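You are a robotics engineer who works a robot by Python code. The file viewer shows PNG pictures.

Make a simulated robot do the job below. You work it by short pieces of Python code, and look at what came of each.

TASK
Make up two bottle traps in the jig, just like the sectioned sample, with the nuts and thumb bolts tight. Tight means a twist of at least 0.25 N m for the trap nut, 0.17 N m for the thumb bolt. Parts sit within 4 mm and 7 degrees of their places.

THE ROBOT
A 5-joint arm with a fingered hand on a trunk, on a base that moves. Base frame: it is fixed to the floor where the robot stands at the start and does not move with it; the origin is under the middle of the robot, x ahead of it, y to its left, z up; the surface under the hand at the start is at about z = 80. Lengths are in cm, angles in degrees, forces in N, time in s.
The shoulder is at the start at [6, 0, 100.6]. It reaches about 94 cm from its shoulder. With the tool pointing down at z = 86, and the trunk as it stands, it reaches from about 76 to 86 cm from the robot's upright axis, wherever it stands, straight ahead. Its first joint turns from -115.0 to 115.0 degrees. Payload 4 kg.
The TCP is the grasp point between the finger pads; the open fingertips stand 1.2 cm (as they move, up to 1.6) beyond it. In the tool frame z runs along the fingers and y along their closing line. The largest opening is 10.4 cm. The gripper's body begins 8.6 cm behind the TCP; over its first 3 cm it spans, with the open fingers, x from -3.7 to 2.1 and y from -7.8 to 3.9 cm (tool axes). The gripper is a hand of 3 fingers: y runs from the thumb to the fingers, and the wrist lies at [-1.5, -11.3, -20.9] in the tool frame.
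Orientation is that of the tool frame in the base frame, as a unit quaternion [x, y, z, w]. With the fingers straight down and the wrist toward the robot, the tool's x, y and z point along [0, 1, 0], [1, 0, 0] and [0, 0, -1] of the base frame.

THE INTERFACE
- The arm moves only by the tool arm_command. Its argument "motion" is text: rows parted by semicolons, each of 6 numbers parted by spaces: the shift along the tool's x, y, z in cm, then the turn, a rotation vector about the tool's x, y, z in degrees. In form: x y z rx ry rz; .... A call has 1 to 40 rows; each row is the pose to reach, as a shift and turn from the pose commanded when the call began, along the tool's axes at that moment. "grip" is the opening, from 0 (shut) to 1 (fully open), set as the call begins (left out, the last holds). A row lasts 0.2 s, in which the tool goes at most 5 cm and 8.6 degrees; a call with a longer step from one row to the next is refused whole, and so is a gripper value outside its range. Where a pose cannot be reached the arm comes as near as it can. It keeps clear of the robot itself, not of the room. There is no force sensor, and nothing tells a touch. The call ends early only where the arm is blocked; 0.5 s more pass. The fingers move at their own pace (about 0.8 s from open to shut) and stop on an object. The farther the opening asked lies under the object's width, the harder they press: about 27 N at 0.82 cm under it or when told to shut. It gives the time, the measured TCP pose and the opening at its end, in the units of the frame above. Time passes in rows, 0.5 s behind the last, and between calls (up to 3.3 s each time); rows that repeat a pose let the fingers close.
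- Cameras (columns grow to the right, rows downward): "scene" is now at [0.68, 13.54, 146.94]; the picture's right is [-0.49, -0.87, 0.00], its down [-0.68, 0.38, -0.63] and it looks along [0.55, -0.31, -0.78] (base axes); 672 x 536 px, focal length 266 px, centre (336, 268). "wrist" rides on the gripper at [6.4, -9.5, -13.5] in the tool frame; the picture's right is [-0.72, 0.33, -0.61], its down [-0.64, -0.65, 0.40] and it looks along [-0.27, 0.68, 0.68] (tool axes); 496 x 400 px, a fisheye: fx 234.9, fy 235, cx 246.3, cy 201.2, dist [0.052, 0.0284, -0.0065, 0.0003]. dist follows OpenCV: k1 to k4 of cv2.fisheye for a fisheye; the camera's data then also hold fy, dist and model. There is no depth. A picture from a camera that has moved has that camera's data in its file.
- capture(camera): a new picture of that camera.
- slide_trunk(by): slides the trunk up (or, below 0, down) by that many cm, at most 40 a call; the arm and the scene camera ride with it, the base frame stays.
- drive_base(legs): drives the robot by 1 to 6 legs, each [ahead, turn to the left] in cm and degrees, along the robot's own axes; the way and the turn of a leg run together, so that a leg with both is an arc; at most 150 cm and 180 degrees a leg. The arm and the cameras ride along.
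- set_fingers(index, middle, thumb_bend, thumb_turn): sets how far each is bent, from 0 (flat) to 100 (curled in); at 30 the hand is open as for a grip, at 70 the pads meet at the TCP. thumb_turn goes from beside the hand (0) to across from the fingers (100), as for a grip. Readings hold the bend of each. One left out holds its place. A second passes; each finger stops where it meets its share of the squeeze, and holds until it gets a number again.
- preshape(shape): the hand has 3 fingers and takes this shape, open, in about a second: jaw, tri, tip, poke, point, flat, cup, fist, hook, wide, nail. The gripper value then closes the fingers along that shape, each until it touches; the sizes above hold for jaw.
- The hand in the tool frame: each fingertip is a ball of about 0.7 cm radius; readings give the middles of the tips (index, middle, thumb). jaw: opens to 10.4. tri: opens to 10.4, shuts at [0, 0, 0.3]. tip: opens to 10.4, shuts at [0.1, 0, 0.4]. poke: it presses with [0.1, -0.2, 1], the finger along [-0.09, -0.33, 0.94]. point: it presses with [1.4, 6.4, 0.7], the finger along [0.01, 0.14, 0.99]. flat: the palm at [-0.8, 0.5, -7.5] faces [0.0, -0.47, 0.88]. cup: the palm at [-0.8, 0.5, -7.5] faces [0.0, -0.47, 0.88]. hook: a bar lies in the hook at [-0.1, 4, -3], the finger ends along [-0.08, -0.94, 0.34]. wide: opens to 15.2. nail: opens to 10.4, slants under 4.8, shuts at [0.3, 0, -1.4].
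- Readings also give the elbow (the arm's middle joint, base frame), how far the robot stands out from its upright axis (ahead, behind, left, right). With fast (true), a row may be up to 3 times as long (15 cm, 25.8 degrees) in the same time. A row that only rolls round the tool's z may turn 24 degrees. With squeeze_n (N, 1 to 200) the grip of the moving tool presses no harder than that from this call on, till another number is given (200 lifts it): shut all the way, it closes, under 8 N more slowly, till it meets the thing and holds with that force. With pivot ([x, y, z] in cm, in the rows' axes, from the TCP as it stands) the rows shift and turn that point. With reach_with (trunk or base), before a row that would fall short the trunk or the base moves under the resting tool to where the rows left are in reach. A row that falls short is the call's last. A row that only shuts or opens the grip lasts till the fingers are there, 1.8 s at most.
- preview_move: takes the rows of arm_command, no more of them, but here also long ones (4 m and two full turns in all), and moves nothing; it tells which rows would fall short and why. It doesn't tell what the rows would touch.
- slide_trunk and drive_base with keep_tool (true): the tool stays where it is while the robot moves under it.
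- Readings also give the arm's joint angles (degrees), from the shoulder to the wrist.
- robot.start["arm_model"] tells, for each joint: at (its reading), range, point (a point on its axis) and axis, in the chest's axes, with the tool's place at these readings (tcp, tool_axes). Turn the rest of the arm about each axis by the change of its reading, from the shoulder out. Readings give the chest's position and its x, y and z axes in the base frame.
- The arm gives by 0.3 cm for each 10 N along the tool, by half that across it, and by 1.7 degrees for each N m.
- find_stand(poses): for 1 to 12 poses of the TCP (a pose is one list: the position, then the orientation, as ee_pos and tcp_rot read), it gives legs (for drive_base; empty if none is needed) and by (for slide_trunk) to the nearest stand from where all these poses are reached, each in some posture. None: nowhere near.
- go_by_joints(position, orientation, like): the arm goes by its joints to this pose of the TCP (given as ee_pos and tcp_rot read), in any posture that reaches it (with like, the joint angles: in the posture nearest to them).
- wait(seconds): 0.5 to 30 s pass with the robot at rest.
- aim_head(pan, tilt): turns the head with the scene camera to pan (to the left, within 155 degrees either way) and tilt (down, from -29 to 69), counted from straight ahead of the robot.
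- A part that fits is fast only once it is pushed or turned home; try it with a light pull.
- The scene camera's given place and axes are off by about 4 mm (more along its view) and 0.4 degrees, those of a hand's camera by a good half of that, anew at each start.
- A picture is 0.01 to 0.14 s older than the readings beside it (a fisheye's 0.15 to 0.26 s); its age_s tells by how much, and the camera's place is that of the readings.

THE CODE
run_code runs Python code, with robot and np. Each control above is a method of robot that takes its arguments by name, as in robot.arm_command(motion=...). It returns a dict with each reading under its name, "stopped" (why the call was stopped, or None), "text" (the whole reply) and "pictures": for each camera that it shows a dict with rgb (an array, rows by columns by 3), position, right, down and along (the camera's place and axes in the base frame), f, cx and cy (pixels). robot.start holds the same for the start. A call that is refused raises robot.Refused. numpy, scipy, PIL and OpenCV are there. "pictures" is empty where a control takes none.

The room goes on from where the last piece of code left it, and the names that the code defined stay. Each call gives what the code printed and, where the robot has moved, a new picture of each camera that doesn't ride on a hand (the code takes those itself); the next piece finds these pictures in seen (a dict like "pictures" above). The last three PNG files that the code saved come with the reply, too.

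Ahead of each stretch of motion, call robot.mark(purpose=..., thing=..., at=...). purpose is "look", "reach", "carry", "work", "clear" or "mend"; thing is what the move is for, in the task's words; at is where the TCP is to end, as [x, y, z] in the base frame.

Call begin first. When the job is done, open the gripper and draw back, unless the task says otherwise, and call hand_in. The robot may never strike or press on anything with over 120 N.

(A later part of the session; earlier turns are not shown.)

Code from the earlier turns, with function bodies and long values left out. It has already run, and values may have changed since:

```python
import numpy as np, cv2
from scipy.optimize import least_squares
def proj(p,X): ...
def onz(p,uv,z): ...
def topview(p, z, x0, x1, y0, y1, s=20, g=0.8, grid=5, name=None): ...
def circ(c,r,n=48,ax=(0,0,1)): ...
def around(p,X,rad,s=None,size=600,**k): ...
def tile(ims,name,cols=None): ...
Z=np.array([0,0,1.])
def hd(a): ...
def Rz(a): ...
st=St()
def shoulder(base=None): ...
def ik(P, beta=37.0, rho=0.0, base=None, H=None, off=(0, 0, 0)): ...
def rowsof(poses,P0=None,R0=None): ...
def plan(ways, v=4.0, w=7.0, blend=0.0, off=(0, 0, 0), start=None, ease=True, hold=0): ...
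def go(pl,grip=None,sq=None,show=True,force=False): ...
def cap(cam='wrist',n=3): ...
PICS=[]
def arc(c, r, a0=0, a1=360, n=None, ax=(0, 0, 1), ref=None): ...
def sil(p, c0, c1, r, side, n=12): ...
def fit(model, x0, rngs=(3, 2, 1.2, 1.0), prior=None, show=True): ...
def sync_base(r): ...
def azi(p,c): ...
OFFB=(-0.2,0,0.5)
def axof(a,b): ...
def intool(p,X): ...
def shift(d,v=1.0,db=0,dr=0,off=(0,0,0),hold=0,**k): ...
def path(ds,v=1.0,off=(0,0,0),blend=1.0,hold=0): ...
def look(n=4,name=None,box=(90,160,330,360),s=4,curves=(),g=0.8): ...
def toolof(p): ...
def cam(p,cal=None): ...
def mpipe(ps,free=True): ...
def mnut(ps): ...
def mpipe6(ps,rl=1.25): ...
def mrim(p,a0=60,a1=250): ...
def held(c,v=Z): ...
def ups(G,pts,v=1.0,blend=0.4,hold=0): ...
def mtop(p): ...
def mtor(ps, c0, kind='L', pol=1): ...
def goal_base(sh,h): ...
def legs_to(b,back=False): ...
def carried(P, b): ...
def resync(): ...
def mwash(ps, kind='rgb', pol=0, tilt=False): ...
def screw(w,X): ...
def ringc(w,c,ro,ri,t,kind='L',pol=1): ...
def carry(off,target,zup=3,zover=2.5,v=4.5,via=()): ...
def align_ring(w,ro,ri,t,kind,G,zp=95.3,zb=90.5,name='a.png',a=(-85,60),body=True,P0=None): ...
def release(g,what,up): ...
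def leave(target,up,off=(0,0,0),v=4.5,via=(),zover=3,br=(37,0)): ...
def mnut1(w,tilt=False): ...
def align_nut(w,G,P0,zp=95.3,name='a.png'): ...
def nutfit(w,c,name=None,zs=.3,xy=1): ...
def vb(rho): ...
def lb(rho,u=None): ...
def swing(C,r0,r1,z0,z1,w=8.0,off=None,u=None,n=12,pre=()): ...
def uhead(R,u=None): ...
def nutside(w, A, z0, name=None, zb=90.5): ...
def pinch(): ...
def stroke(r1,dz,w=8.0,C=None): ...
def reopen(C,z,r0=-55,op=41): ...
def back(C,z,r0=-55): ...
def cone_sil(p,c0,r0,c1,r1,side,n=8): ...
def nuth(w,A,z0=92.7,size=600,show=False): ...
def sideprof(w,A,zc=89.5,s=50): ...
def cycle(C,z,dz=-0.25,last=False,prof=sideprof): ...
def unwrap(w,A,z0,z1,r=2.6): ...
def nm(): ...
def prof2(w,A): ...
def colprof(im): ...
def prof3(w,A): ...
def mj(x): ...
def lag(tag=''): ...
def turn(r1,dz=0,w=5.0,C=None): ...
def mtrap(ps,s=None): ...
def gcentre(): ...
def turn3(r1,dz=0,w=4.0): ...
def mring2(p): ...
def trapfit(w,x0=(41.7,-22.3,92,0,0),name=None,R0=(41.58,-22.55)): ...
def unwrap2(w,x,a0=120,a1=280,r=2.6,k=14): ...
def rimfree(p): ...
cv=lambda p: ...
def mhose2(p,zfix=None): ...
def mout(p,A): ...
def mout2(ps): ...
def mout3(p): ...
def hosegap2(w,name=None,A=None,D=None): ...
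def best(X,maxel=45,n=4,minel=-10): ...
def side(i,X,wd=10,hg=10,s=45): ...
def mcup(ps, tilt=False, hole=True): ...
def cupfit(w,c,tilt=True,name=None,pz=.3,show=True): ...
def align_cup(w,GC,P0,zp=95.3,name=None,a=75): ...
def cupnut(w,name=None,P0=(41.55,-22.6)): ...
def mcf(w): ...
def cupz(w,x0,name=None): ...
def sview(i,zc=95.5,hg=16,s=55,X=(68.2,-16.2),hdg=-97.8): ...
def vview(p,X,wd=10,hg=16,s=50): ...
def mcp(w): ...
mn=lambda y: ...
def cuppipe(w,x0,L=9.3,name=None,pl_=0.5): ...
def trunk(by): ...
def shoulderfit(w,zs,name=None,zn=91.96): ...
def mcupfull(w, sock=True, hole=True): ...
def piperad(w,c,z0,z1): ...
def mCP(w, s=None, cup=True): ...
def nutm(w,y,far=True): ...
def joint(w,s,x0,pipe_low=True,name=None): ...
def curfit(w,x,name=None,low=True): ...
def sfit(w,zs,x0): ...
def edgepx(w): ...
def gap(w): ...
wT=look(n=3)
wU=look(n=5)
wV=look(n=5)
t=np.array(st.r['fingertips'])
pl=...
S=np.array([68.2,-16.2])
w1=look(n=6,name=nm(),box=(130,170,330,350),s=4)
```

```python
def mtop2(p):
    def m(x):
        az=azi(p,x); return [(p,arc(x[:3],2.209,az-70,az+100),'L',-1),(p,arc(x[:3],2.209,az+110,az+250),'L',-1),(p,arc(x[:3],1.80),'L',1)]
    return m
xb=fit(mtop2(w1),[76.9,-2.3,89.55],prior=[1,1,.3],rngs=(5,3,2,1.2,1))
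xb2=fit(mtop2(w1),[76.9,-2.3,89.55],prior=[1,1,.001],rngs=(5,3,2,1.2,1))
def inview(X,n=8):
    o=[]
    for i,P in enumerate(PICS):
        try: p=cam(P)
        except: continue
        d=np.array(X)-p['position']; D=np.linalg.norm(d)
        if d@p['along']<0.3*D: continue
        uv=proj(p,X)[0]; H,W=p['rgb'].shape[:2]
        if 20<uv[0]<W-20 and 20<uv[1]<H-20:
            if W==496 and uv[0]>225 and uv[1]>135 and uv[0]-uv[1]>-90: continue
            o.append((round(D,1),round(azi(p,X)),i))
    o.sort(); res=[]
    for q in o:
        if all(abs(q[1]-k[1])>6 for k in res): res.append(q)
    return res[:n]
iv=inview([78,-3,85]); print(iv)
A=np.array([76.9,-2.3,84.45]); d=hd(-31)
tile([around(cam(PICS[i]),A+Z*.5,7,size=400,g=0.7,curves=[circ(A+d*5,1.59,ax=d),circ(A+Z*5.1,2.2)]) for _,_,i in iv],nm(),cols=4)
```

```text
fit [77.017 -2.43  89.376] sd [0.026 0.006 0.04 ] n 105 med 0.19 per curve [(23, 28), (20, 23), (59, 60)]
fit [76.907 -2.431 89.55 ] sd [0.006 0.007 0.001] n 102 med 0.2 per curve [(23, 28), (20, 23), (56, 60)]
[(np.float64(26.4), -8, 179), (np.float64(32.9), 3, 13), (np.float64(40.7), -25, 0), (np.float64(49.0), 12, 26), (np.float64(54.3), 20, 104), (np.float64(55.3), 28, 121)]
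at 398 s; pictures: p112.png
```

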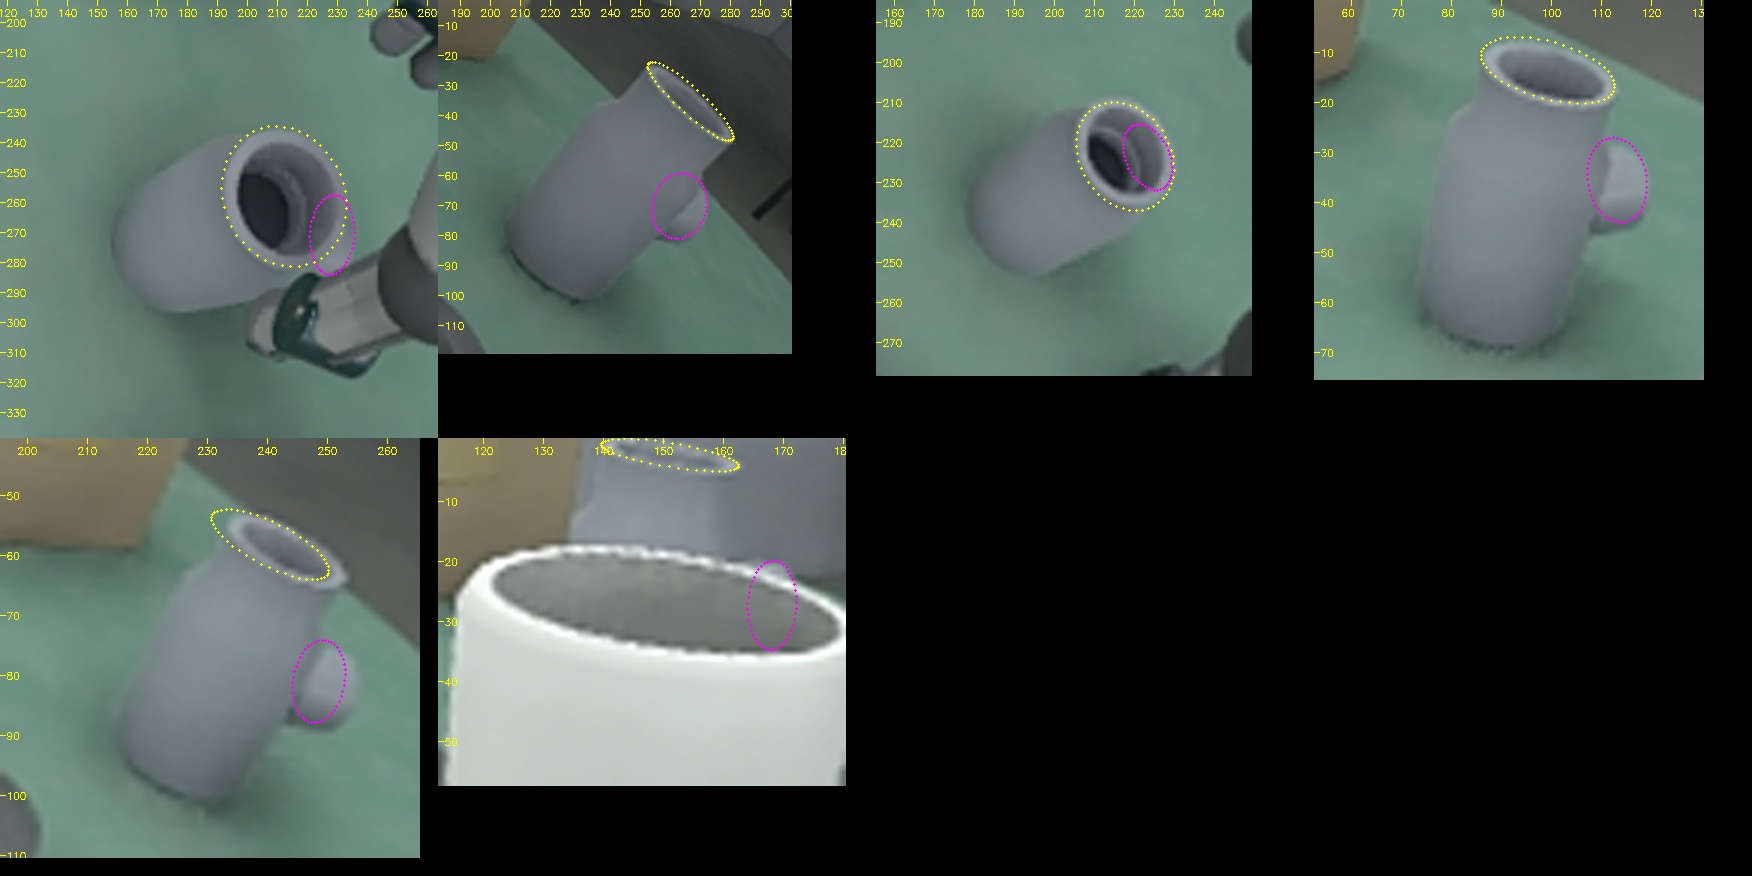

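```python
def mbo(p,a0=-80,a1=80):
    def m(x):
        c=np.array([x[0],x[1],x[2]]); d=hd(x[3]); a=c-Z*5.1; az=azi(p,c); right=np.cross(hd(az),Z)
        return [(p,arc(c,2.209,az-80,az+80),'rgb',0),(p,sil(p,c-Z*8.5,c-Z*3,2.78,1),'rgb',0),(p,sil(p,c-Z*8.8,c-Z*7.3,2.78,-1,5),'rgb',0),(p,sil(p,c-Z*1.4,c-Z*.2,2.209,-1,5),'rgb',0),(p,sil(p,c-Z*1.4,c-Z*.2,2.209,1,5),'rgb',0),
                (p,arc(a+d*5.05,1.59,a0,a1,ax=d,ref=right),'rgb',0)]
    return m
for i in (13,26,104,117):
    p=cam(PICS[i]); print(i,end=' '); fit(mbo(p,-60,60),[76.9,-2.4,89.55,-31],prior=[.5,.5,.1,10],rngs=(3,2,1.2,1))
go(plan([(76.93,-2.43,90.8,37,0,2.5),(76.93,-2.43,88.7,37,0,1.5)],off=OFFB,blend=0.5),grip=0.68,force=True,show=False)
w2b=look(n=3); xb=fit(mtop2(w2b),[76.93,-2.43,89.5],prior=[1,1,.1],rngs=(5,3,2,1.2,1)); e=intool(w2b,xb); print(e)
if abs(e[0]-OFFB[0])<0.25 and abs(e[1]-OFFB[1])<0.3:
    go(shift((0,0,0),hold=1),grip=0,sq=15,force=True); print(st.r['fingertips'])
    w3b=look(n=4); xb=fit(mtop2(w3b),xb,prior=[1,1,.1],rngs=(5,3,2,1.2,1)); print(intool(w3b,xb))
    around(w3b,xb-Z*3,8,size=800,name=nm(),g=0.7,curves=[k[1][0] for k in mtop2(w3b)(xb)])
```

```text
13 fit [ 76.824  -2.351  89.458 -32.734] sd [0.056 0.005 0.013 0.156] n 76 med 0.1 per curve [(26, 26), (12, 12), (4, 5), (5, 5), (5, 5), (20, 20)]
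26 fit [ 76.601  -2.462  89.549 -32.158] sd [0.135 0.032 0.058 0.448] n 77 med 0.17 per curve [(26, 26), (12, 12), (5, 5), (5, 5), (5, 5), (20, 20)]
104 fit [ 77.193  -2.799  89.594 -32.474] sd [0.132 0.05  0.047 0.519] n 72 med 0.12 per curve [(26, 26), (11, 12), (4, 5), (5, 5), (4, 5), (18, 20)]
117 fit [ 77.656  -2.57   89.526 -69.483] sd [0.121 0.044 0.04  0.549] n 64 med 0.1 per curve [(26, 26), (11, 12), (5, 5), (5, 5), (5, 5), (8, 20)]
tool [76.84 -2.27 89.1 ] minus cmd [ 0.01 -0.02 -0.1 ] [-0.34  0.2   0.28] tips [[0.65, 4.13, 0.42], [-1.09, 4.28, 0.42], [0.0, -4.28, 0.27]]
fit [77.011 -2.345 89.216] sd [0.025 0.004 0.033] n 67 med 0.11 per curve [(7, 28), (18, 23), (39, 60)]
[-0.148  0.111 -0.112]
t 401.2 stopped None ee [76.75, -2.3, 89.1] err [-0.08 -0.05 -0.1 ] rot err [-0.3  0.2  0.3] w 3.79 bend [56.0, 57.0, 54.0, 100.0] q [-8.7 71.4 39.5 32.4 -0.3] H 112.07
[[0.58, 2.47, 0.42], [-1.02, 2.39, 0.4], [-0.06, -2.73, 0.3]]
tool [76.84 -2.26 89.12] minus cmd [ 0.   -0.01 -0.08] [-0.34  0.19  0.28] tips [[0.58, 2.47, 0.42], [-1.02, 2.39, 0.4], [-0.06, -2.73, 0.3]]
fit [76.846 -2.393 89.378] sd [0.027 0.004 0.033] n 62 med 0.1 per curve [(15, 28), (12, 23), (32, 60)]
[-0.119 -0.056 -0.26 ]
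at 401 s; pictures: scene, p113.png
```

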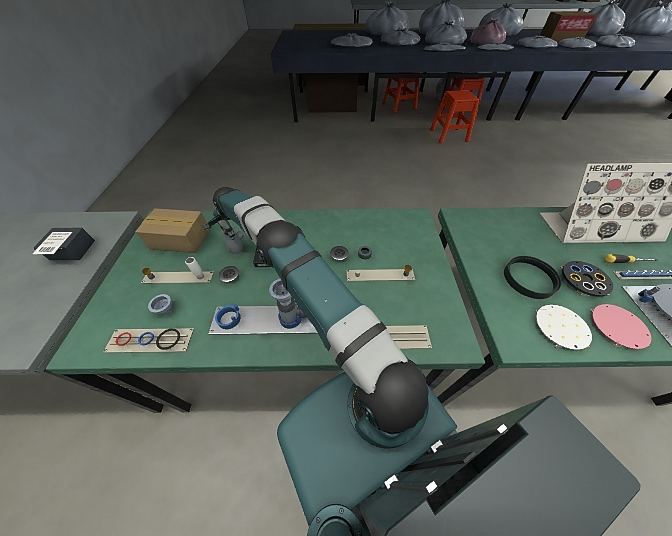

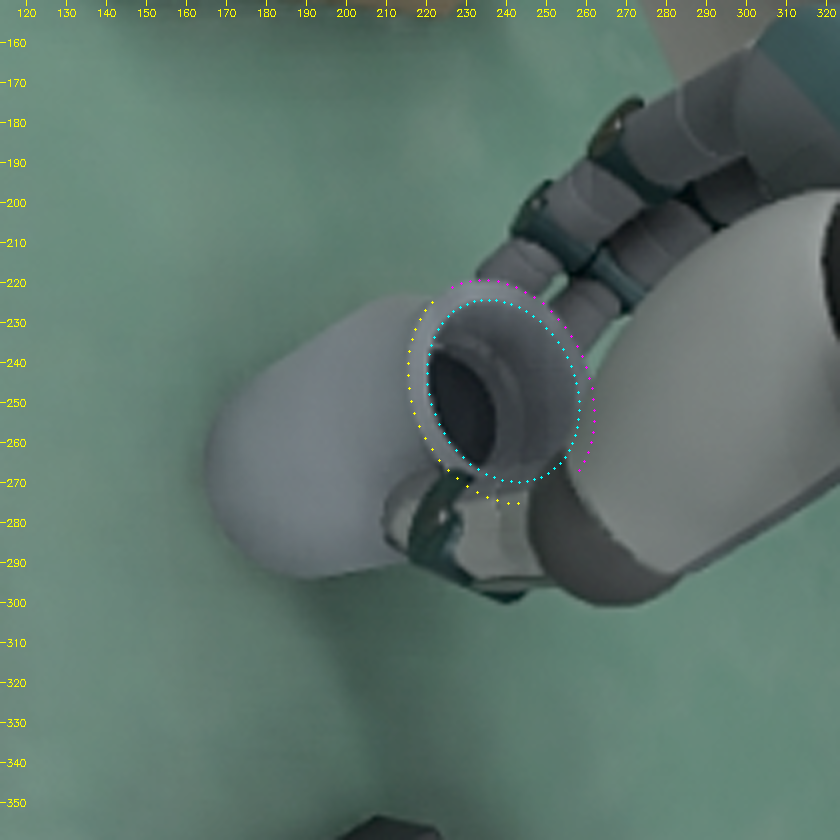

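```python
GB=intool(w3b,xb)+[0,-0.03,-0.08]
def rollout(b,legs,n=12):
    pts=[np.array(b,float)]; b=np.array(b,float)
    for L,a in legs:
        for i in range(n):
            h=b[2]+a/n/2; b=b+np.r_[L/n*hd(h)[:2],a/n]; pts.append(b)
    return np.array(pts)
edge=lambda p:(np.array([28.8,0])-p[...,:2])@np.array([np.cos(np.radians(-7.8)),np.sin(np.radians(-7.8))])
R1=np.array([44.4,-2.7]); Sg=R1-53.5*hd(-36)[:2]; gb=goal_base(Sg,64)
def f(y): return rollout(st.base,[[-14,52],[y[0],y[1]],[y[2],gb[2]-st.base[2]-52-y[1]]],40)[-1][:2]-gb[:2]
s=least_squares(lambda y:np.r_[f(y),0.02*(y[2]-30)],[45,25,30]).x
legs=[[-14,52],[round(s[0],1),round(s[1],1)],[round(s[2],1),round(gb[2]-st.base[2]-52-s[1],1)]]; print(legs,gb)
tr=rollout(st.base,legs); print(np.c_[tr,edge(tr),np.linalg.norm(tr[:,:2]-[24,-73.5],axis=1),np.linalg.norm(tr[:,:2]-[39,44.6],axis=1)][::3].round(1))
for P in ([41.54,21.9,81.3],[42.45,28.8,81.3],[44.4,-2.7,90],[64.45,9.5,88]): print(ik(P,base=gb)['q'].round(1))
robot.mark(purpose='carry',thing='trap body (left trap)',at=[44.4,-2.7,90.0])
c=st.P
pl=plan([(c[0],c[1],93,37,0,2),(70,2.5,100,37,0,4),(56,-3,103,37,0,4.5),(46,-9,104,37,0,4)],blend=3)
S=np.array([68.2,-16.2]); print('min dist to sample',min(np.linalg.norm(k['P'][:2]-S) for k in pl))
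go(pl)
w4b=look(n=4); Pt,Rt=toolof(w4b); xb=fit(mtop2(w4b),Pt+Rt@GB,prior=[1,1,.1],rngs=(5,3,2,1.2,1)); print(intool(w4b,xb))
around(w4b,xb-Z*3,8,size=700,name=nm(),g=0.7)
```

```text
[[-14, 52], [np.float64(48.4), np.float64(31.0)], [np.float64(30.0), np.float64(-39.2)]] [-1.513 23.354 64.   ]
[[  2.7 -43.9  20.2  19.9  36.5  95.7]
 [ -0.5 -45.5  33.2  22.8  37.2  98.4]
 [ -3.1 -47.7  46.2  25.2  37.4 101.5]
 [ -5.3 -50.5  59.2  26.9  37.2 104.9]
 [ -6.7 -53.7  72.2  27.9  36.5 108.4]
 [ -3.8 -41.9  80.   26.6  42.   96.6]
 [ -2.5 -29.9  87.7  27.   51.   85.3]
 [ -2.8 -17.8  95.5  28.9  61.8  75.2]
 [ -4.8  -5.9 103.2  32.5  73.5  66.9]
 [ -5.9   1.5  93.4  34.6  80.7  62.2]
 [ -5.7   9.   83.6  35.4  87.7  57.1]
 [ -4.2  16.3  73.8  34.9  94.2  51.6]
 [ -1.5  23.3  64.   33.2 100.1  45.8]]
[ 75.7  36.1 139.2 -32.4   0. ]
[ 66.   36.3 138.6 -31.9   0. ]
[101.6  30.8 118.   -5.8   0. ]
[82.2 47.9 88.5  6.6  0. ]
min dist to sample 16.401164570059663
t 404.2 stopped None ee [46.11, -8.97, 104.17] err [0.11 0.03 0.17] rot err [-0.  -0.1 -0. ] w 3.46 bend [57.0, 58.0, 55.0, 100.0] q [-19.    9.  121.   13.   -0.1] H 112.07
tool [ 46.11  -9.08 104.14] minus cmd [ 0.11 -0.08  0.14] [-0.09 -0.05 -0.04] tips [[0.61, 2.37, 0.37], [-1.14, 2.3, 0.46], [0.04, -2.67, 0.29]]
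fit [ 46.086  -9.195 104.546] sd [0.059 0.018 0.073] n 55 med 0.2 per curve [(15, 28), (11, 23), (26, 60)]
[-0.07  -0.092 -0.401]
at 404 s; pictures: scene, p114.png
```

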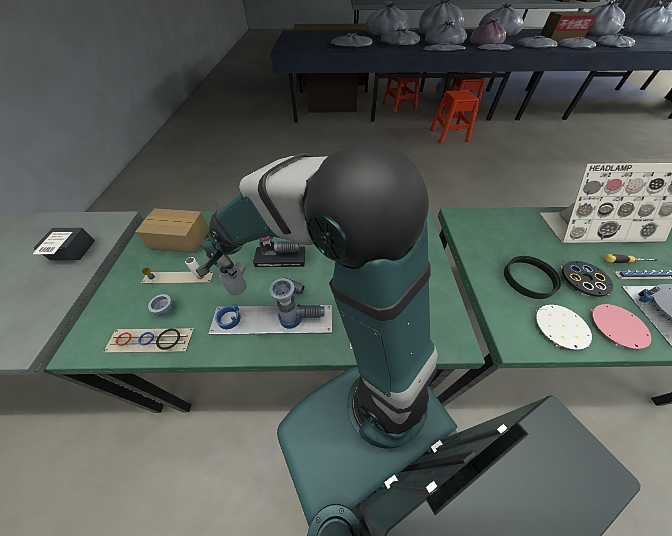

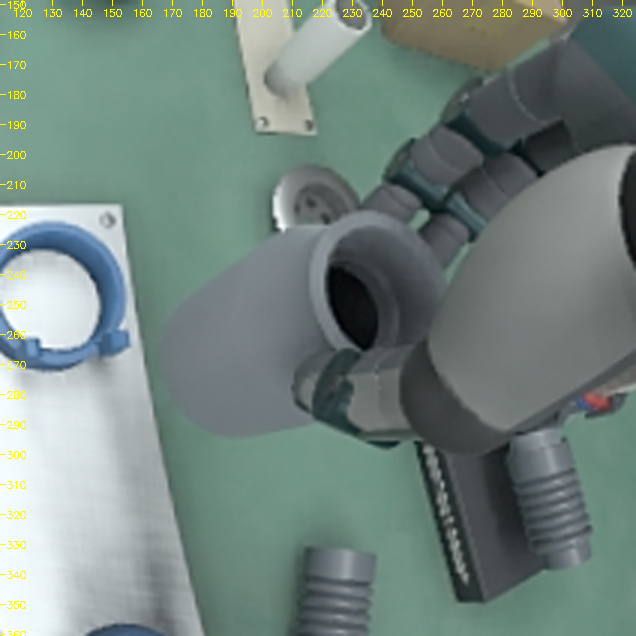

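```python
def mringall(p):
    def m(x):
        c=np.array([x[0],x[1],83.3]); az=azi(p,c)
        return [(p,arc(c,3.63,-60,170),'br',-1),(p,arc(c,3.1,az+110,az+200),'br',1)]
    return m
xr1=fit(mringall(w4b),[44.5,-2.7],prior=[1,1],rngs=(4,3,2,1.2,1))
a=topview(w4b,85.0,39.5,49.5,-8.5,1.5,s=80,g=0.8,grid=1)
a2=topview(w4b,83.3,39.5,49.5,-8.5,1.5,s=80,g=0.8,grid=1)
tile([a,a2],nm(),cols=2)
Sg=R1-53.5*hd(-34.6)[:2]; gb=goal_base(Sg,64)
def mk(y): return [[-18,50],[y[0],y[1]],[y[2],gb[2]-st.base[2]-50-y[1]]]
s=least_squares(lambda y:np.r_[rollout(st.base,mk(y),40)[-1][:2]-gb[:2],0.02*(y[2]-30)],[45,25,30]).x
legs=np.round(mk(s),1).tolist(); print(legs,gb)
tr=rollout(st.base,legs); print(np.c_[tr,edge(tr),np.linalg.norm(tr[:,:2]-[24,-73.5],axis=1),np.linalg.norm(tr[:,:2]-[39,44.6],axis=1)][::3].round(1))
loc=Rz(-st.base[2])@(st.P-[st.base[0],st.base[1],0]); print([ (Rz(b[2])@loc+[b[0],b[1],0]).round(0)[:2].tolist() for b in tr[::3]])
```

```text
fit [44.181 -3.025] sd [0.009 0.009] n 42 med 0.13 per curve [(35, 38), (5, 15)]
[[-18.0, 50.0], [50.1, 31.2], [30.0, -37.4]] [-2.268 22.287 64.   ]
[[  2.7 -43.9  20.2  19.9  36.5  95.7]
 [ -1.4 -45.9  32.7  23.7  37.5  99.1]
 [ -4.9 -48.7  45.2  26.7  38.  103.1]
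 [ -7.7 -52.3  57.7  29.   38.1 107.5]
 [ -9.6 -56.3  70.2  30.4  37.8 112. ]
 [ -6.2 -44.3  78.   28.7  42.   99.7]
 [ -4.4 -31.9  85.8  28.6  50.4  87.9]
 [ -4.4 -19.3  93.6  30.2  61.1  77.3]
 [ -6.   -6.9 101.4  33.6  73.   68.4]
 [ -6.9   0.5  92.1  35.4  80.2  63.7]
 [ -6.6   8.   82.7  36.1  87.   58.5]
 [ -5.   15.3  73.4  35.6  93.4  52.9]
 [ -2.3  22.3  64.   33.8  99.3  46.9]]
[[46.0, -9.0], [33.0, -2.0], [20.0, 1.0], [5.0, 2.0], [-9.0, -1.0], [-13.0, 11.0], [-18.0, 22.0], [-25.0, 32.0], [-34.0, 41.0], [-27.0, 53.0], [-18.0, 63.0], [-7.0, 71.0], [5.0, 77.0]]
at 404 s; pictures: p115.png
```

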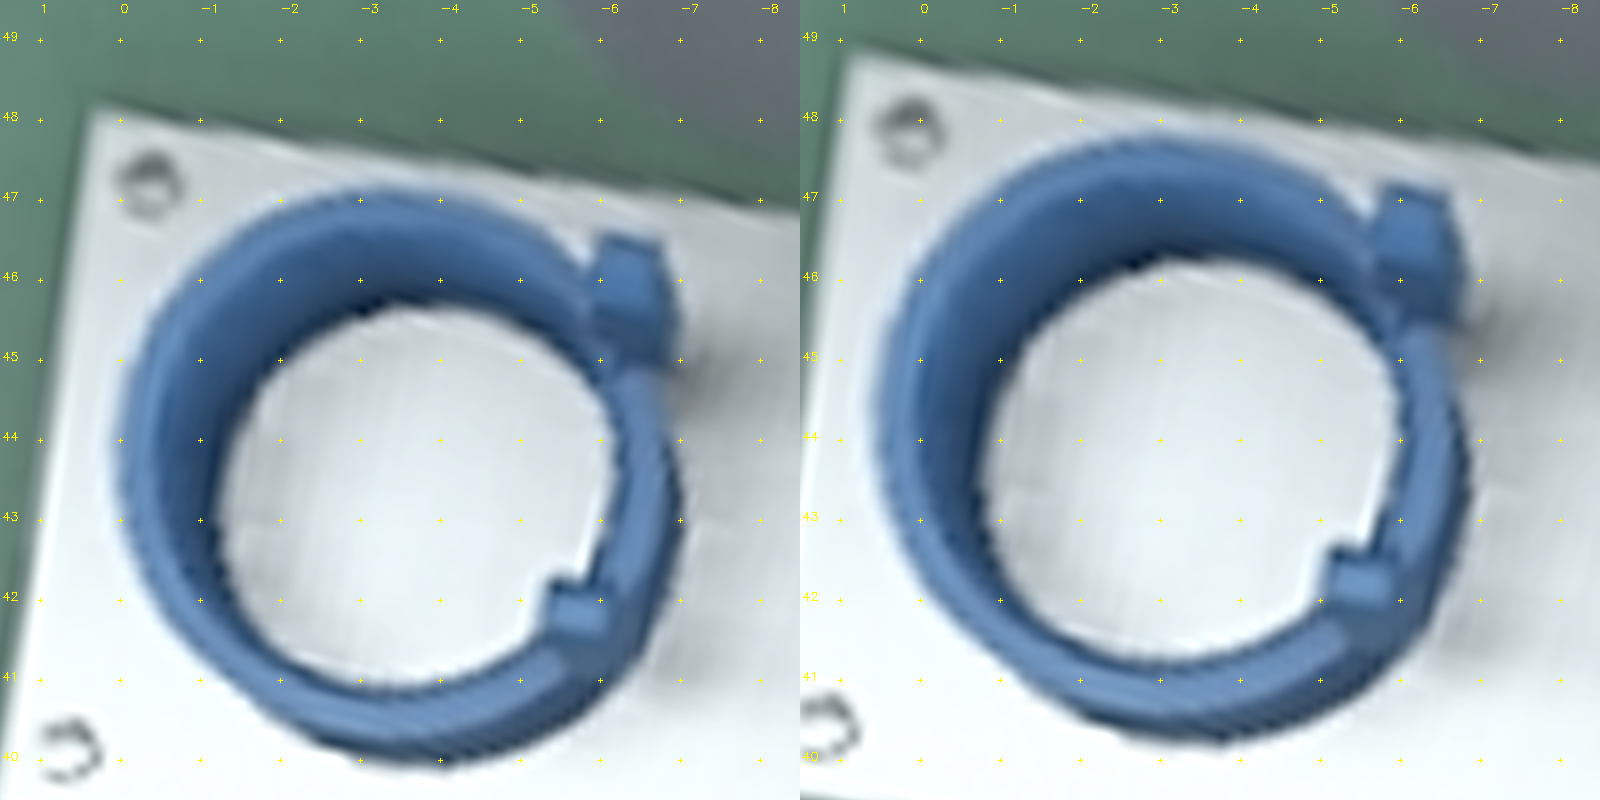

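```python
s1=cam(cap('scene',n=2))
print('wall foot',onz(s1,(70,200),0),onz(s1,(240,35),0))
wall=onz(s1,(70,200),0)[0]
R1=np.array([44.25,-2.95])
Sg=R1-53.5*hd(-34.8)[:2]; gb=goal_base(Sg,64)
s=least_squares(lambda y:np.r_[rollout(st.base,mk(y),40)[-1][:2]-gb[:2],0.02*(y[2]-30)],[45,25,30]).x
legs=np.round(mk(s),1).tolist(); print(legs,gb)
if wall[1]>110:
    r=robot.drive_base(legs=legs); print(r['stopped']); sync_base(r); resync()
    r=robot.aim_head(pan=-88,tilt=52); print(r['stopped'])
```

```text
wall foot [[248.479 191.61    0.   ]] [[931.282  75.595   0.   ]]
[[-18.0, 50.0], [50.0, 31.2], [30.0, -37.5]] [-2.312 22.19  64.   ]
None
base [-2.552 23.426 64.57 ] shoulder [ 0.025 28.845]
t 411.5 stopped None ee [4.03, 78.6, 104.09] err [-0.01 -0.09  0.09] rot err [-0.1  0.   0. ] w 3.52 bend [57.0, 58.0, 55.0, 100.0] q [-19.1   9.1 120.9  13.1   0. ] H 112.02
resync [-0.01 -0.12  0.1 ] [-0.08 -0.01 -0.02] 0.1
None
at 413 s; pictures: scene
```

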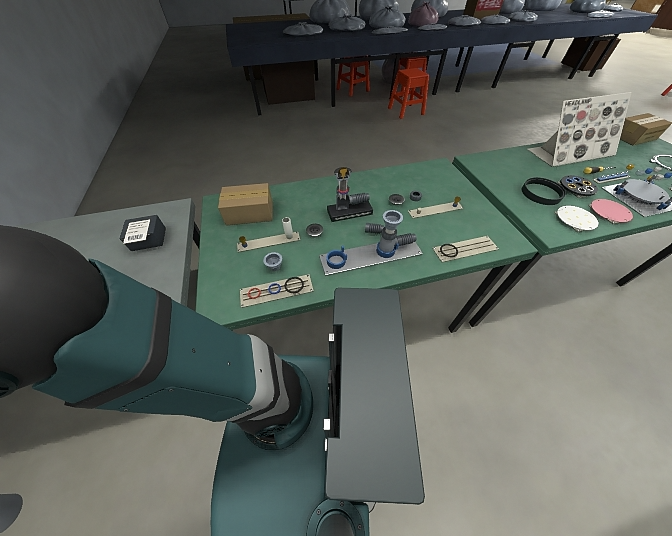

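```python
import inspect
print(st.__dict__.keys())
print(st.P,st.R,st.beta,st.rho,st.base,st.H)
print(st.r['text'])
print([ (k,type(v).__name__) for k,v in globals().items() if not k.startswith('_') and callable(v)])
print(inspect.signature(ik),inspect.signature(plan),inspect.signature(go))
k=ik(st.P,st.beta,st.rho); print(k)
print(GB)
```

```text
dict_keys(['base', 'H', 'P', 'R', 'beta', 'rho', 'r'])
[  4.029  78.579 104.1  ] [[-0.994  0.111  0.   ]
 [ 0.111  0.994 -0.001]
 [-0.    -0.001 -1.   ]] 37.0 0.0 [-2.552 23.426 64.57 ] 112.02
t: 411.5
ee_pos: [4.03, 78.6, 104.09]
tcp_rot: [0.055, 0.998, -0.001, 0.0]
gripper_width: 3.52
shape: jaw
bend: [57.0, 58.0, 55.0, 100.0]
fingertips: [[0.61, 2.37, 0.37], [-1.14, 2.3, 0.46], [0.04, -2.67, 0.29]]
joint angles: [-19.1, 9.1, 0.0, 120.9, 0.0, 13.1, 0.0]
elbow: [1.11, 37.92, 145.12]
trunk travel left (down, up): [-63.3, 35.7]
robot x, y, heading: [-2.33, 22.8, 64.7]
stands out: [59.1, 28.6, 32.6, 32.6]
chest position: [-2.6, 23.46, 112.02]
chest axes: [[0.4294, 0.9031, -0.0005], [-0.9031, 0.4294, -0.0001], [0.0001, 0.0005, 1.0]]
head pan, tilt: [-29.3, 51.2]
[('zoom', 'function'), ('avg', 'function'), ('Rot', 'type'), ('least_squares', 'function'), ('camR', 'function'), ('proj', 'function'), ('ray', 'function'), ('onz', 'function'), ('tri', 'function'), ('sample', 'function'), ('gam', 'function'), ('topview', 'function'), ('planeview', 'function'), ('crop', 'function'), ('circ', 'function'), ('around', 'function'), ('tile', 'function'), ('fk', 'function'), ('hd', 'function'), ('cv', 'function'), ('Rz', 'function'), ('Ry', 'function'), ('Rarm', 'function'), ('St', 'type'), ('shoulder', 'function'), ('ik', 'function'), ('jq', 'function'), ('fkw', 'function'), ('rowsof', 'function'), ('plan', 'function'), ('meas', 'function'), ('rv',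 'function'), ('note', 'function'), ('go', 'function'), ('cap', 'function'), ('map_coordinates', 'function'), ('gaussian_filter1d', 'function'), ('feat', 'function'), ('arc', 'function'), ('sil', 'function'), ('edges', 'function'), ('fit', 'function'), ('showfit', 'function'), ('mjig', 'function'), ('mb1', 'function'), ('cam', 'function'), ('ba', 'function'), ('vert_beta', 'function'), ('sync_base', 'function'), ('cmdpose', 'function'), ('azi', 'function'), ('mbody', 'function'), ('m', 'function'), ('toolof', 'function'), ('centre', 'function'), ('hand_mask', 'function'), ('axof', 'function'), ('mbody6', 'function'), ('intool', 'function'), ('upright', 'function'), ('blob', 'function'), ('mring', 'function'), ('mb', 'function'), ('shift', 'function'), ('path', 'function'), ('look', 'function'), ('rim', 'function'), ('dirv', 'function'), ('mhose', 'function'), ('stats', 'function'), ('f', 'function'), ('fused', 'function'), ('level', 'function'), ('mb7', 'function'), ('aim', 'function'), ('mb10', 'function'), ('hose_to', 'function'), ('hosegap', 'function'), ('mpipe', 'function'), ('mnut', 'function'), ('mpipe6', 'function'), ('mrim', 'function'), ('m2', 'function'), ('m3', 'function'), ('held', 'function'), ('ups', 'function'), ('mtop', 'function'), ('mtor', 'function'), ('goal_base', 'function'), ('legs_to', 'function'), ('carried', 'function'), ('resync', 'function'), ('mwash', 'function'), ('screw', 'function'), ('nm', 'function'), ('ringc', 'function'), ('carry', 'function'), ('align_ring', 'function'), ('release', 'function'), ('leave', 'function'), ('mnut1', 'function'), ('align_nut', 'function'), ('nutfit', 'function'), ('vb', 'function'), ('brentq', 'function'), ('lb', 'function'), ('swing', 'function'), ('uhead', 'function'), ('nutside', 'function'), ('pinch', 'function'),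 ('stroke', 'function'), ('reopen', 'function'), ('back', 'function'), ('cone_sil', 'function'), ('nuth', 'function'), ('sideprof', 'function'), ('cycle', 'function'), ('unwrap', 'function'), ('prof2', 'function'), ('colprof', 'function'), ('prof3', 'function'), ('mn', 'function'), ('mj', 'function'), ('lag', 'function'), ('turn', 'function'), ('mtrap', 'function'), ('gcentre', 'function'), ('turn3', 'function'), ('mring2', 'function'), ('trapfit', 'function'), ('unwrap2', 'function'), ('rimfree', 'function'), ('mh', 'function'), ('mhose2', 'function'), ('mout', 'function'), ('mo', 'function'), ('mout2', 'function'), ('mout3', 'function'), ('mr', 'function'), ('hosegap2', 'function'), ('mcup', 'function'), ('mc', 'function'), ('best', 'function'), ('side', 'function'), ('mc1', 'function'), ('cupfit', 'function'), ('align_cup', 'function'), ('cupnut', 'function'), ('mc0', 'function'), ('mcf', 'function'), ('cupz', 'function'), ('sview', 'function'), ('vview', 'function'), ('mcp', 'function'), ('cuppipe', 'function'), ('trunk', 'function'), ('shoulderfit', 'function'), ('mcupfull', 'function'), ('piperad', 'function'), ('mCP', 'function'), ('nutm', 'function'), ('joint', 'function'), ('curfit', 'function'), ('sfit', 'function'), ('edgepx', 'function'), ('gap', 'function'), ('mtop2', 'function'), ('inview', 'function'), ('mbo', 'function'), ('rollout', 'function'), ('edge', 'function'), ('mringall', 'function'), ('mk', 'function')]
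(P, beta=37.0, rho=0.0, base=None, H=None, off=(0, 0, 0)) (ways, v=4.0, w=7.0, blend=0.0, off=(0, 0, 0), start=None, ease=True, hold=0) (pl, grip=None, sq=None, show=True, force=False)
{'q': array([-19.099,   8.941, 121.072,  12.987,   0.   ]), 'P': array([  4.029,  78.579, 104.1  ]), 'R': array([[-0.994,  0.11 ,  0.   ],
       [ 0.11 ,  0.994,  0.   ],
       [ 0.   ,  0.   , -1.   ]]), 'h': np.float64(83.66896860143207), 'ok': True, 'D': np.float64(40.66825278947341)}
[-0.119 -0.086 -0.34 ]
at 413 s; pictures: none, as the robot has not moved
```

```python
sh=shoulder(); print(sh, R1 if 'R1' in globals() else None)
def polar(hs,rs,zs,v=4.5):
    return [(*(np.r_[sh[:2],0]+r*hd(h)+[0,0,z]),37,0,v) for h,r,z in zip(hs,rs,zs)]
ways=polar(np.linspace(83.67,-35.8,13)[1:],np.linspace(50,54.4,13)[1:],np.full(12,104.1))
pl=plan(ways,blend=3)
print(len(pl),[round(k['q'][0]) for k in pl])
r=robot.preview_move(motion=rowsof([(k['P'],k['R']) for k in pl]))
print(r['text'])
print(robot.start['arm_model'])
s=cap('scene'); print({k:v for k,v in s.items() if k!='rgb'})
from PIL import Image
Image.fromarray(s['rgb']).resize((1344,1072)).save(nm())
```

```text
[ 0.025 28.845] [44.25 -2.95]
27 [-18, -14, -9, -4, 1, 6, 11, 16, 21, 26, 31, 35, 40, 45, 50, 55, 60, 64, 69, 74, 79, 83, 88, 93, 97, 101, 102]
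every row is in reach
fingertips at the last pose, as now bent (base frame): [[46.4, -4.0, 103.7], [45.3, -5.2, 103.7], [42.0, -1.3, 103.8]]
{'at': [33.61, -17.62, 0.0, 132.06, 0.0, 28.57, 0.63], 'range': [[-112.0, 112.0], [-18.0, 155.0], [0.0, 0.0], [2.0, 147.0], [0.0, 0.0], [-115.0, 115.0], [-172.0, 172.0]], 'point': [[6.0, -0.01, -9.99], [6.0, -0.01, 0.01], [3.43, 1.7, 9.71], [0.41, 3.71, 33.48], [10.3, -2.87, 32.19], [28.59, -15.02, 22.22], [32.09, -17.35, 16.63]], 'axis': [[0.0, 0.0001, -1.0], [0.5536, 0.8328, 0.0], [0.0, 0.0, 0.0], [0.5536, 0.8328, 0.0], [0.0, 0.0, 0.0], [0.5536, 0.8328, 0.0], [0.5012, -0.3331, -0.7987]], 'slides': [False, False, False, False, False, False, False], 'tcp': [38.9, -20.02, 1.3], 'tool_axes': [[0.5608, 0.8279, 0.0066], [0.8279, -0.5609, -0.0001], [0.0037, 0.0055, -1.0]]}
{'position': array([-13.84,  22.35, 158.23]), 'right': array([-0.399, -0.917,  0.   ]), 'down': array([-0.723,  0.315, -0.615]), 'along': array([ 0.564, -0.246, -0.789]), 'f': 265.6, 'cx': 336.0, 'cy': 268.0, 'age_s': 0.053, 'r': {'stopped': None, 't': 411.5, 'ee_pos': [4.03, 78.6, 104.09], 'tcp_rot': [0.055, 0.998, -0.001, 0.0], 'gripper_width': 3.52, 'shape': 'jaw', 'bend': [57.0, 58.0, 55.0, 100.0], 'fingertips': [[0.61, 2.37, 0.37], [-1.14, 2.3, 0.46], [0.04, -2.67, 0.29]], 'joint angles': [-19.1, 9.1, 0.0, 120.9, 0.0, 13.1, 0.0], 'elbow': [1.11, 37.92, 145.12], 'trunk travel left (down, up)': [-63.3, 35.7], 'robot x, y, heading': [-2.33, 22.8, 64.7], 'stands out': [59.1, 28.6, 32.6, 32.6], 'chest position': [-2.6, 23.46, 112.02], 'chest axes': [[0.4294, 0.9031, -0.0005], [-0.9031, 0.4294, -0.0001], [0.0001, 0.0005, 1.0]], 'head pan, tilt': [-29.3, 51.2]}, 'cmd': (array([  4.029,  78.579, 104.1  ]), array([[-0.994,  0.111,  0.   ],
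       [ 0.111,  0.994, -0.001],
       [-0.   , -0.001, -1.   ]])), 'base': array([-2.552, 23.426, 64.57 ])}
at 413 s; pictures: scene, p116.png
```

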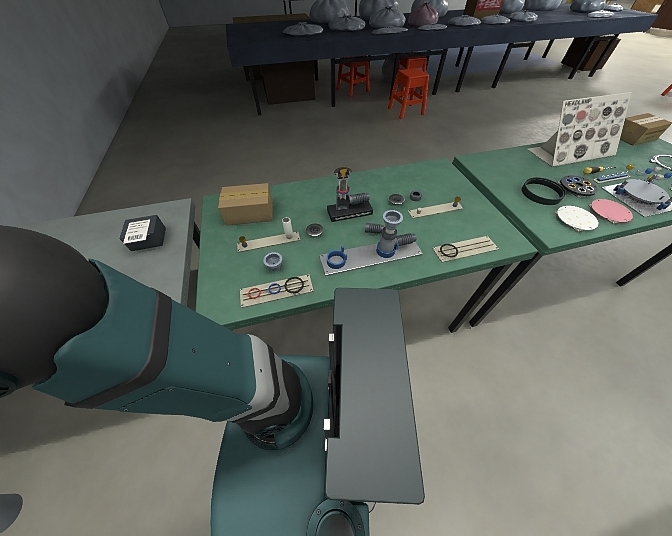

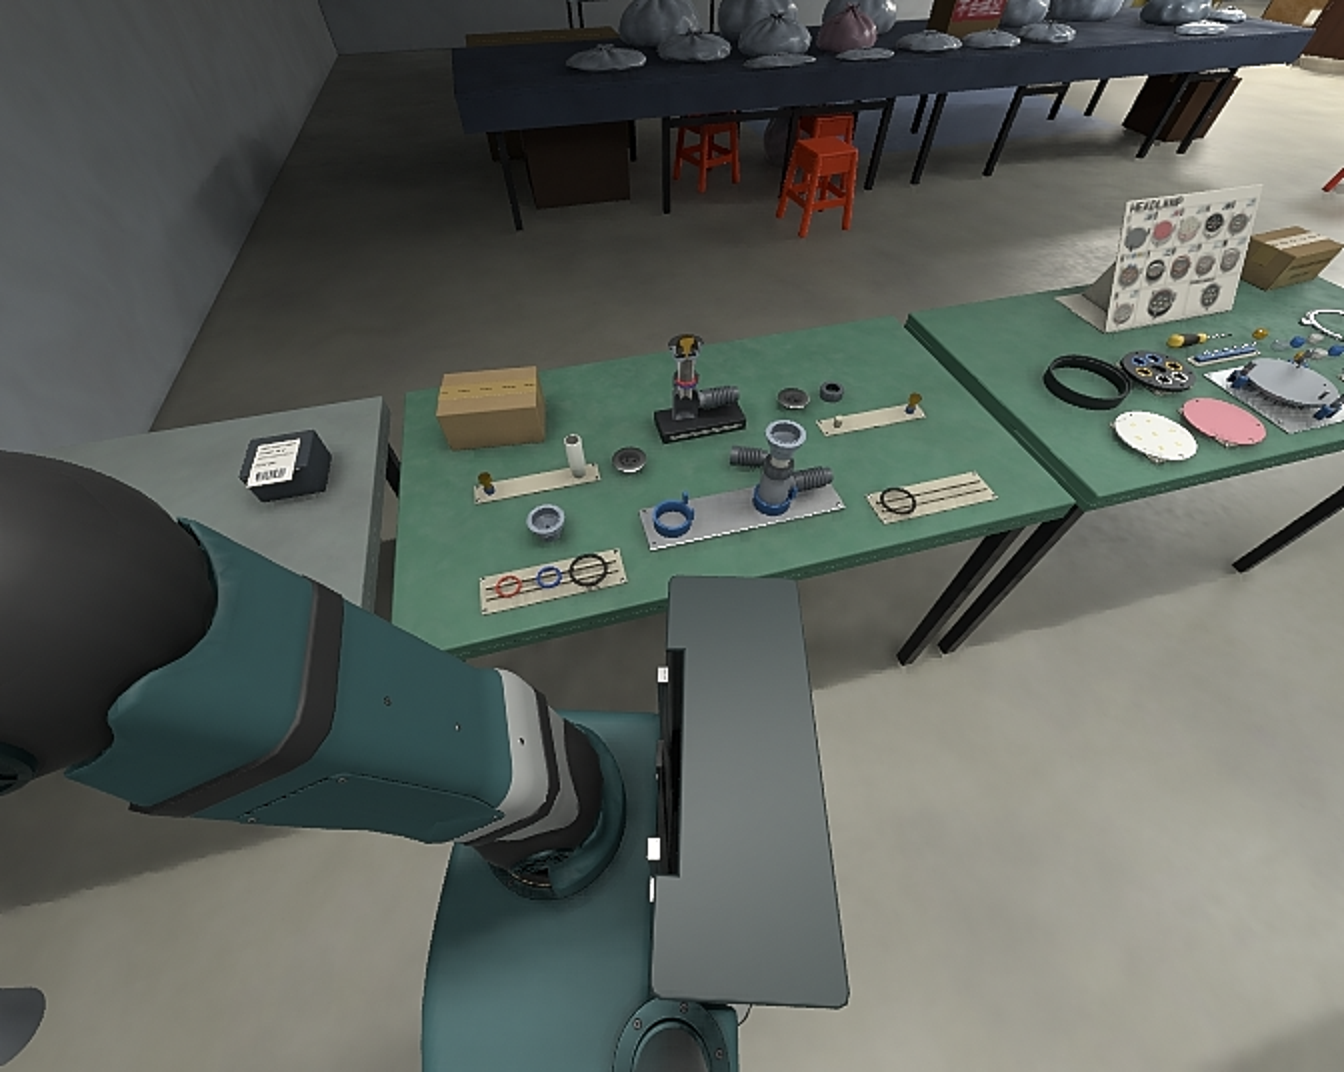

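```python
S=cap('scene',n=4); s=cam(S)
SC_OFF=Rz(-st.base[2])[:2,:2]@(S['position'][:2]-st.base[:2]); print(SC_OFF)
m=mringall(s); x=fit(m,[44.2,-3.0],prior=[1,1])
around(s,[44.2,-3,82.5],7,size=700,name=nm(),curves=[k[1][0] for k in m(x)])
print(GB, type(GB))
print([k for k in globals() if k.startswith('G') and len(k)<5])
```

```text
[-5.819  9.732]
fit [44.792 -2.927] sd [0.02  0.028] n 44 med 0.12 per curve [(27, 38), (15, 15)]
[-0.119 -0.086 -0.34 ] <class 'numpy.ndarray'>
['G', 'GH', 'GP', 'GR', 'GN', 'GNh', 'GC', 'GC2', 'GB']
at 413 s; pictures: p117.png
```

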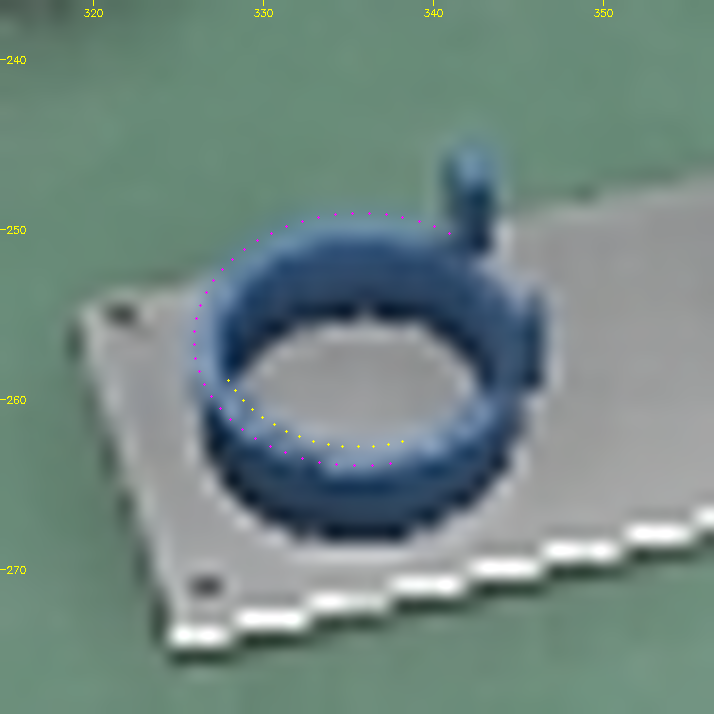

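```python
GB1=dict(c=np.array([-0.11,-0.09,-0.36]),v=np.array([0,0,-1.]))
T=np.array([44.35,-2.97,96.0])
hs=np.linspace(83.67,-35.7,13)[1:]; rs=np.linspace(50,54.5,13)[1:]
zs=np.r_[np.full(8,104.4),104,103,101.5,99.0]
ways=polar(hs,rs,zs)[:-1]+[(*(T+[0,0,2.5]),37,0,3.5),(*T,37,0,2)]
pl=plan(ways,blend=3,off=GB1['c'])
print(len(pl)); print(np.array([k['P'] for k in pl])[-8:])
r=robot.preview_move(motion=rowsof([(k['P'],k['R']) for k in pl])); print(r['text'])
robot.mark(purpose='carry',thing='trap body',at=[44.3,-3.0,90.2])
go(pl)
w=look(name=nm(),box=(0,0,496,400),s=2)
```

```text
29
[[ 51.49   13.344 102.462]
 [ 50.171   9.196 101.782]
 [ 48.756   5.349 101.002]
 [ 47.247   2.262 100.014]
 [ 45.721  -0.613  98.974]
 [ 44.583  -2.758  97.594]
 [ 44.488  -2.937  96.129]
 [ 44.488  -2.937  95.64 ]]
every row is in reach
fingertips at the last pose, as now bent (base frame): [[46.8, -3.9, 95.2], [45.7, -5.2, 95.2], [42.3, -1.3, 95.3]]
t 419.7 stopped None ee [44.49, -2.94, 95.59] err [ 0.   -0.   -0.05] rot err [ 0.3 -0.  -0.1] w 3.52 bend [58.0, 58.0, 55.0, 100.0] q [101.6  24.9 115.    3.3   0.2] H 112.17
tool [44.55 -2.88 95.6 ] minus cmd [ 0.07  0.05 -0.04] [ 0.26  0.06 -0.04] tips [[0.61, 2.37, 0.37], [-1.14, 2.3, 0.46], [0.04, -2.67, 0.29]]
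at 420 s; pictures: scene, p118.png
```

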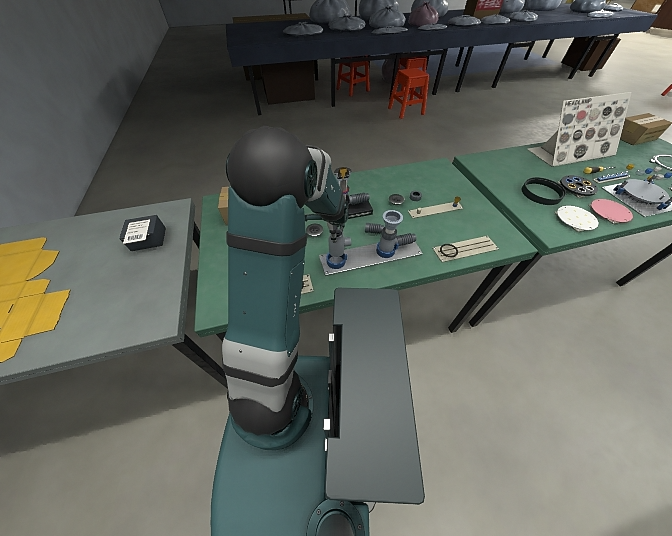

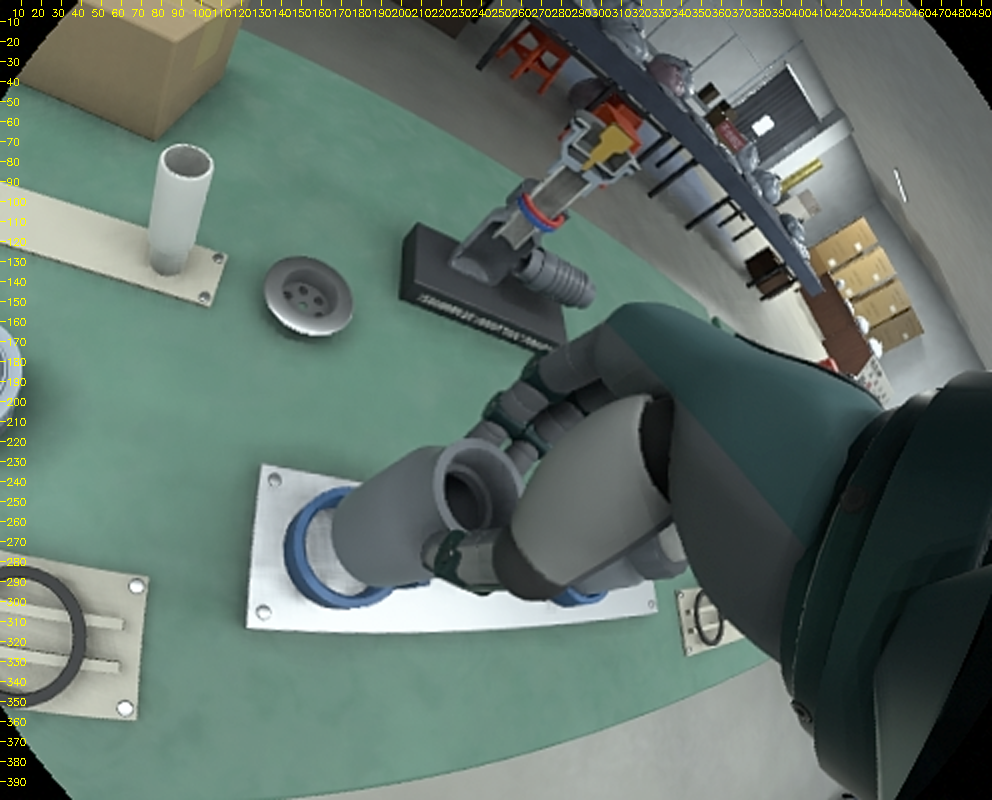

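```python
Pt,Rt=toolof(w); c0=Pt+Rt@GB1['c']; print(c0)
def mr_(x):
    c=np.array([x[0],x[1],83.3]); az=azi(w,c)
    return [(w,arc(c,3.63,az+20,az+215),'br',-1),(w,arc(c,3.1,az+100,az+210),'br',1)]
xr=fit(mr_,[44.3,-3.0],prior=[1,1])
def mb_(x):
    c=np.array(x[:3]); v=axof(x[3],x[4])[:,2]; az=azi(w,c)
    return [(w,arc(c,2.209,az-60,az+100,ax=v),'L',-1),(w,arc(c,1.80,az-30,az+200,ax=v),'L',1),
            (w,sil(w,c-v*9.3,c-v*3,2.78,-1),'rgb',0),(w,sil(w,c-v*9.3,c-v*6,2.78,1),'rgb',0),(w,arc(c-v*9.55,2.78,az+110,az+250,ax=v),'rgb',0)]
xb=fit(mb_,[*c0,0,0],prior=[1,1,.05,3,3])
v=axof(xb[3],xb[4])[:,2]; print('bottom',xb[:3]-v*9.55,'ring',xr)
a=around(w,[44.3,-3,88],9,size=900,curves=[k[1][0] for k in mr_(xr)+mb_(xb)],name=nm())
S=cap('scene',n=4); s=cam(S)
around(s,[44.3,-3,88],10,size=900,name=nm())
```

```text
[44.417 -2.917 95.96 ]
fit [44.58  -2.832] sd [0.015 0.013] n 43 med 0.22 per curve [(25, 32), (16, 18)]
fit [44.505 -3.009 95.908 -0.425 -0.917] sd [0.025 0.042 0.056 0.174 0.149] n 89 med 0.21 per curve [(12, 26), (31, 38), (10, 12), (9, 12), (22, 23)]
bottom [44.657 -3.08  86.359] ring [44.58  -2.832]
at 420 s; pictures: p119.png, p120.png
```

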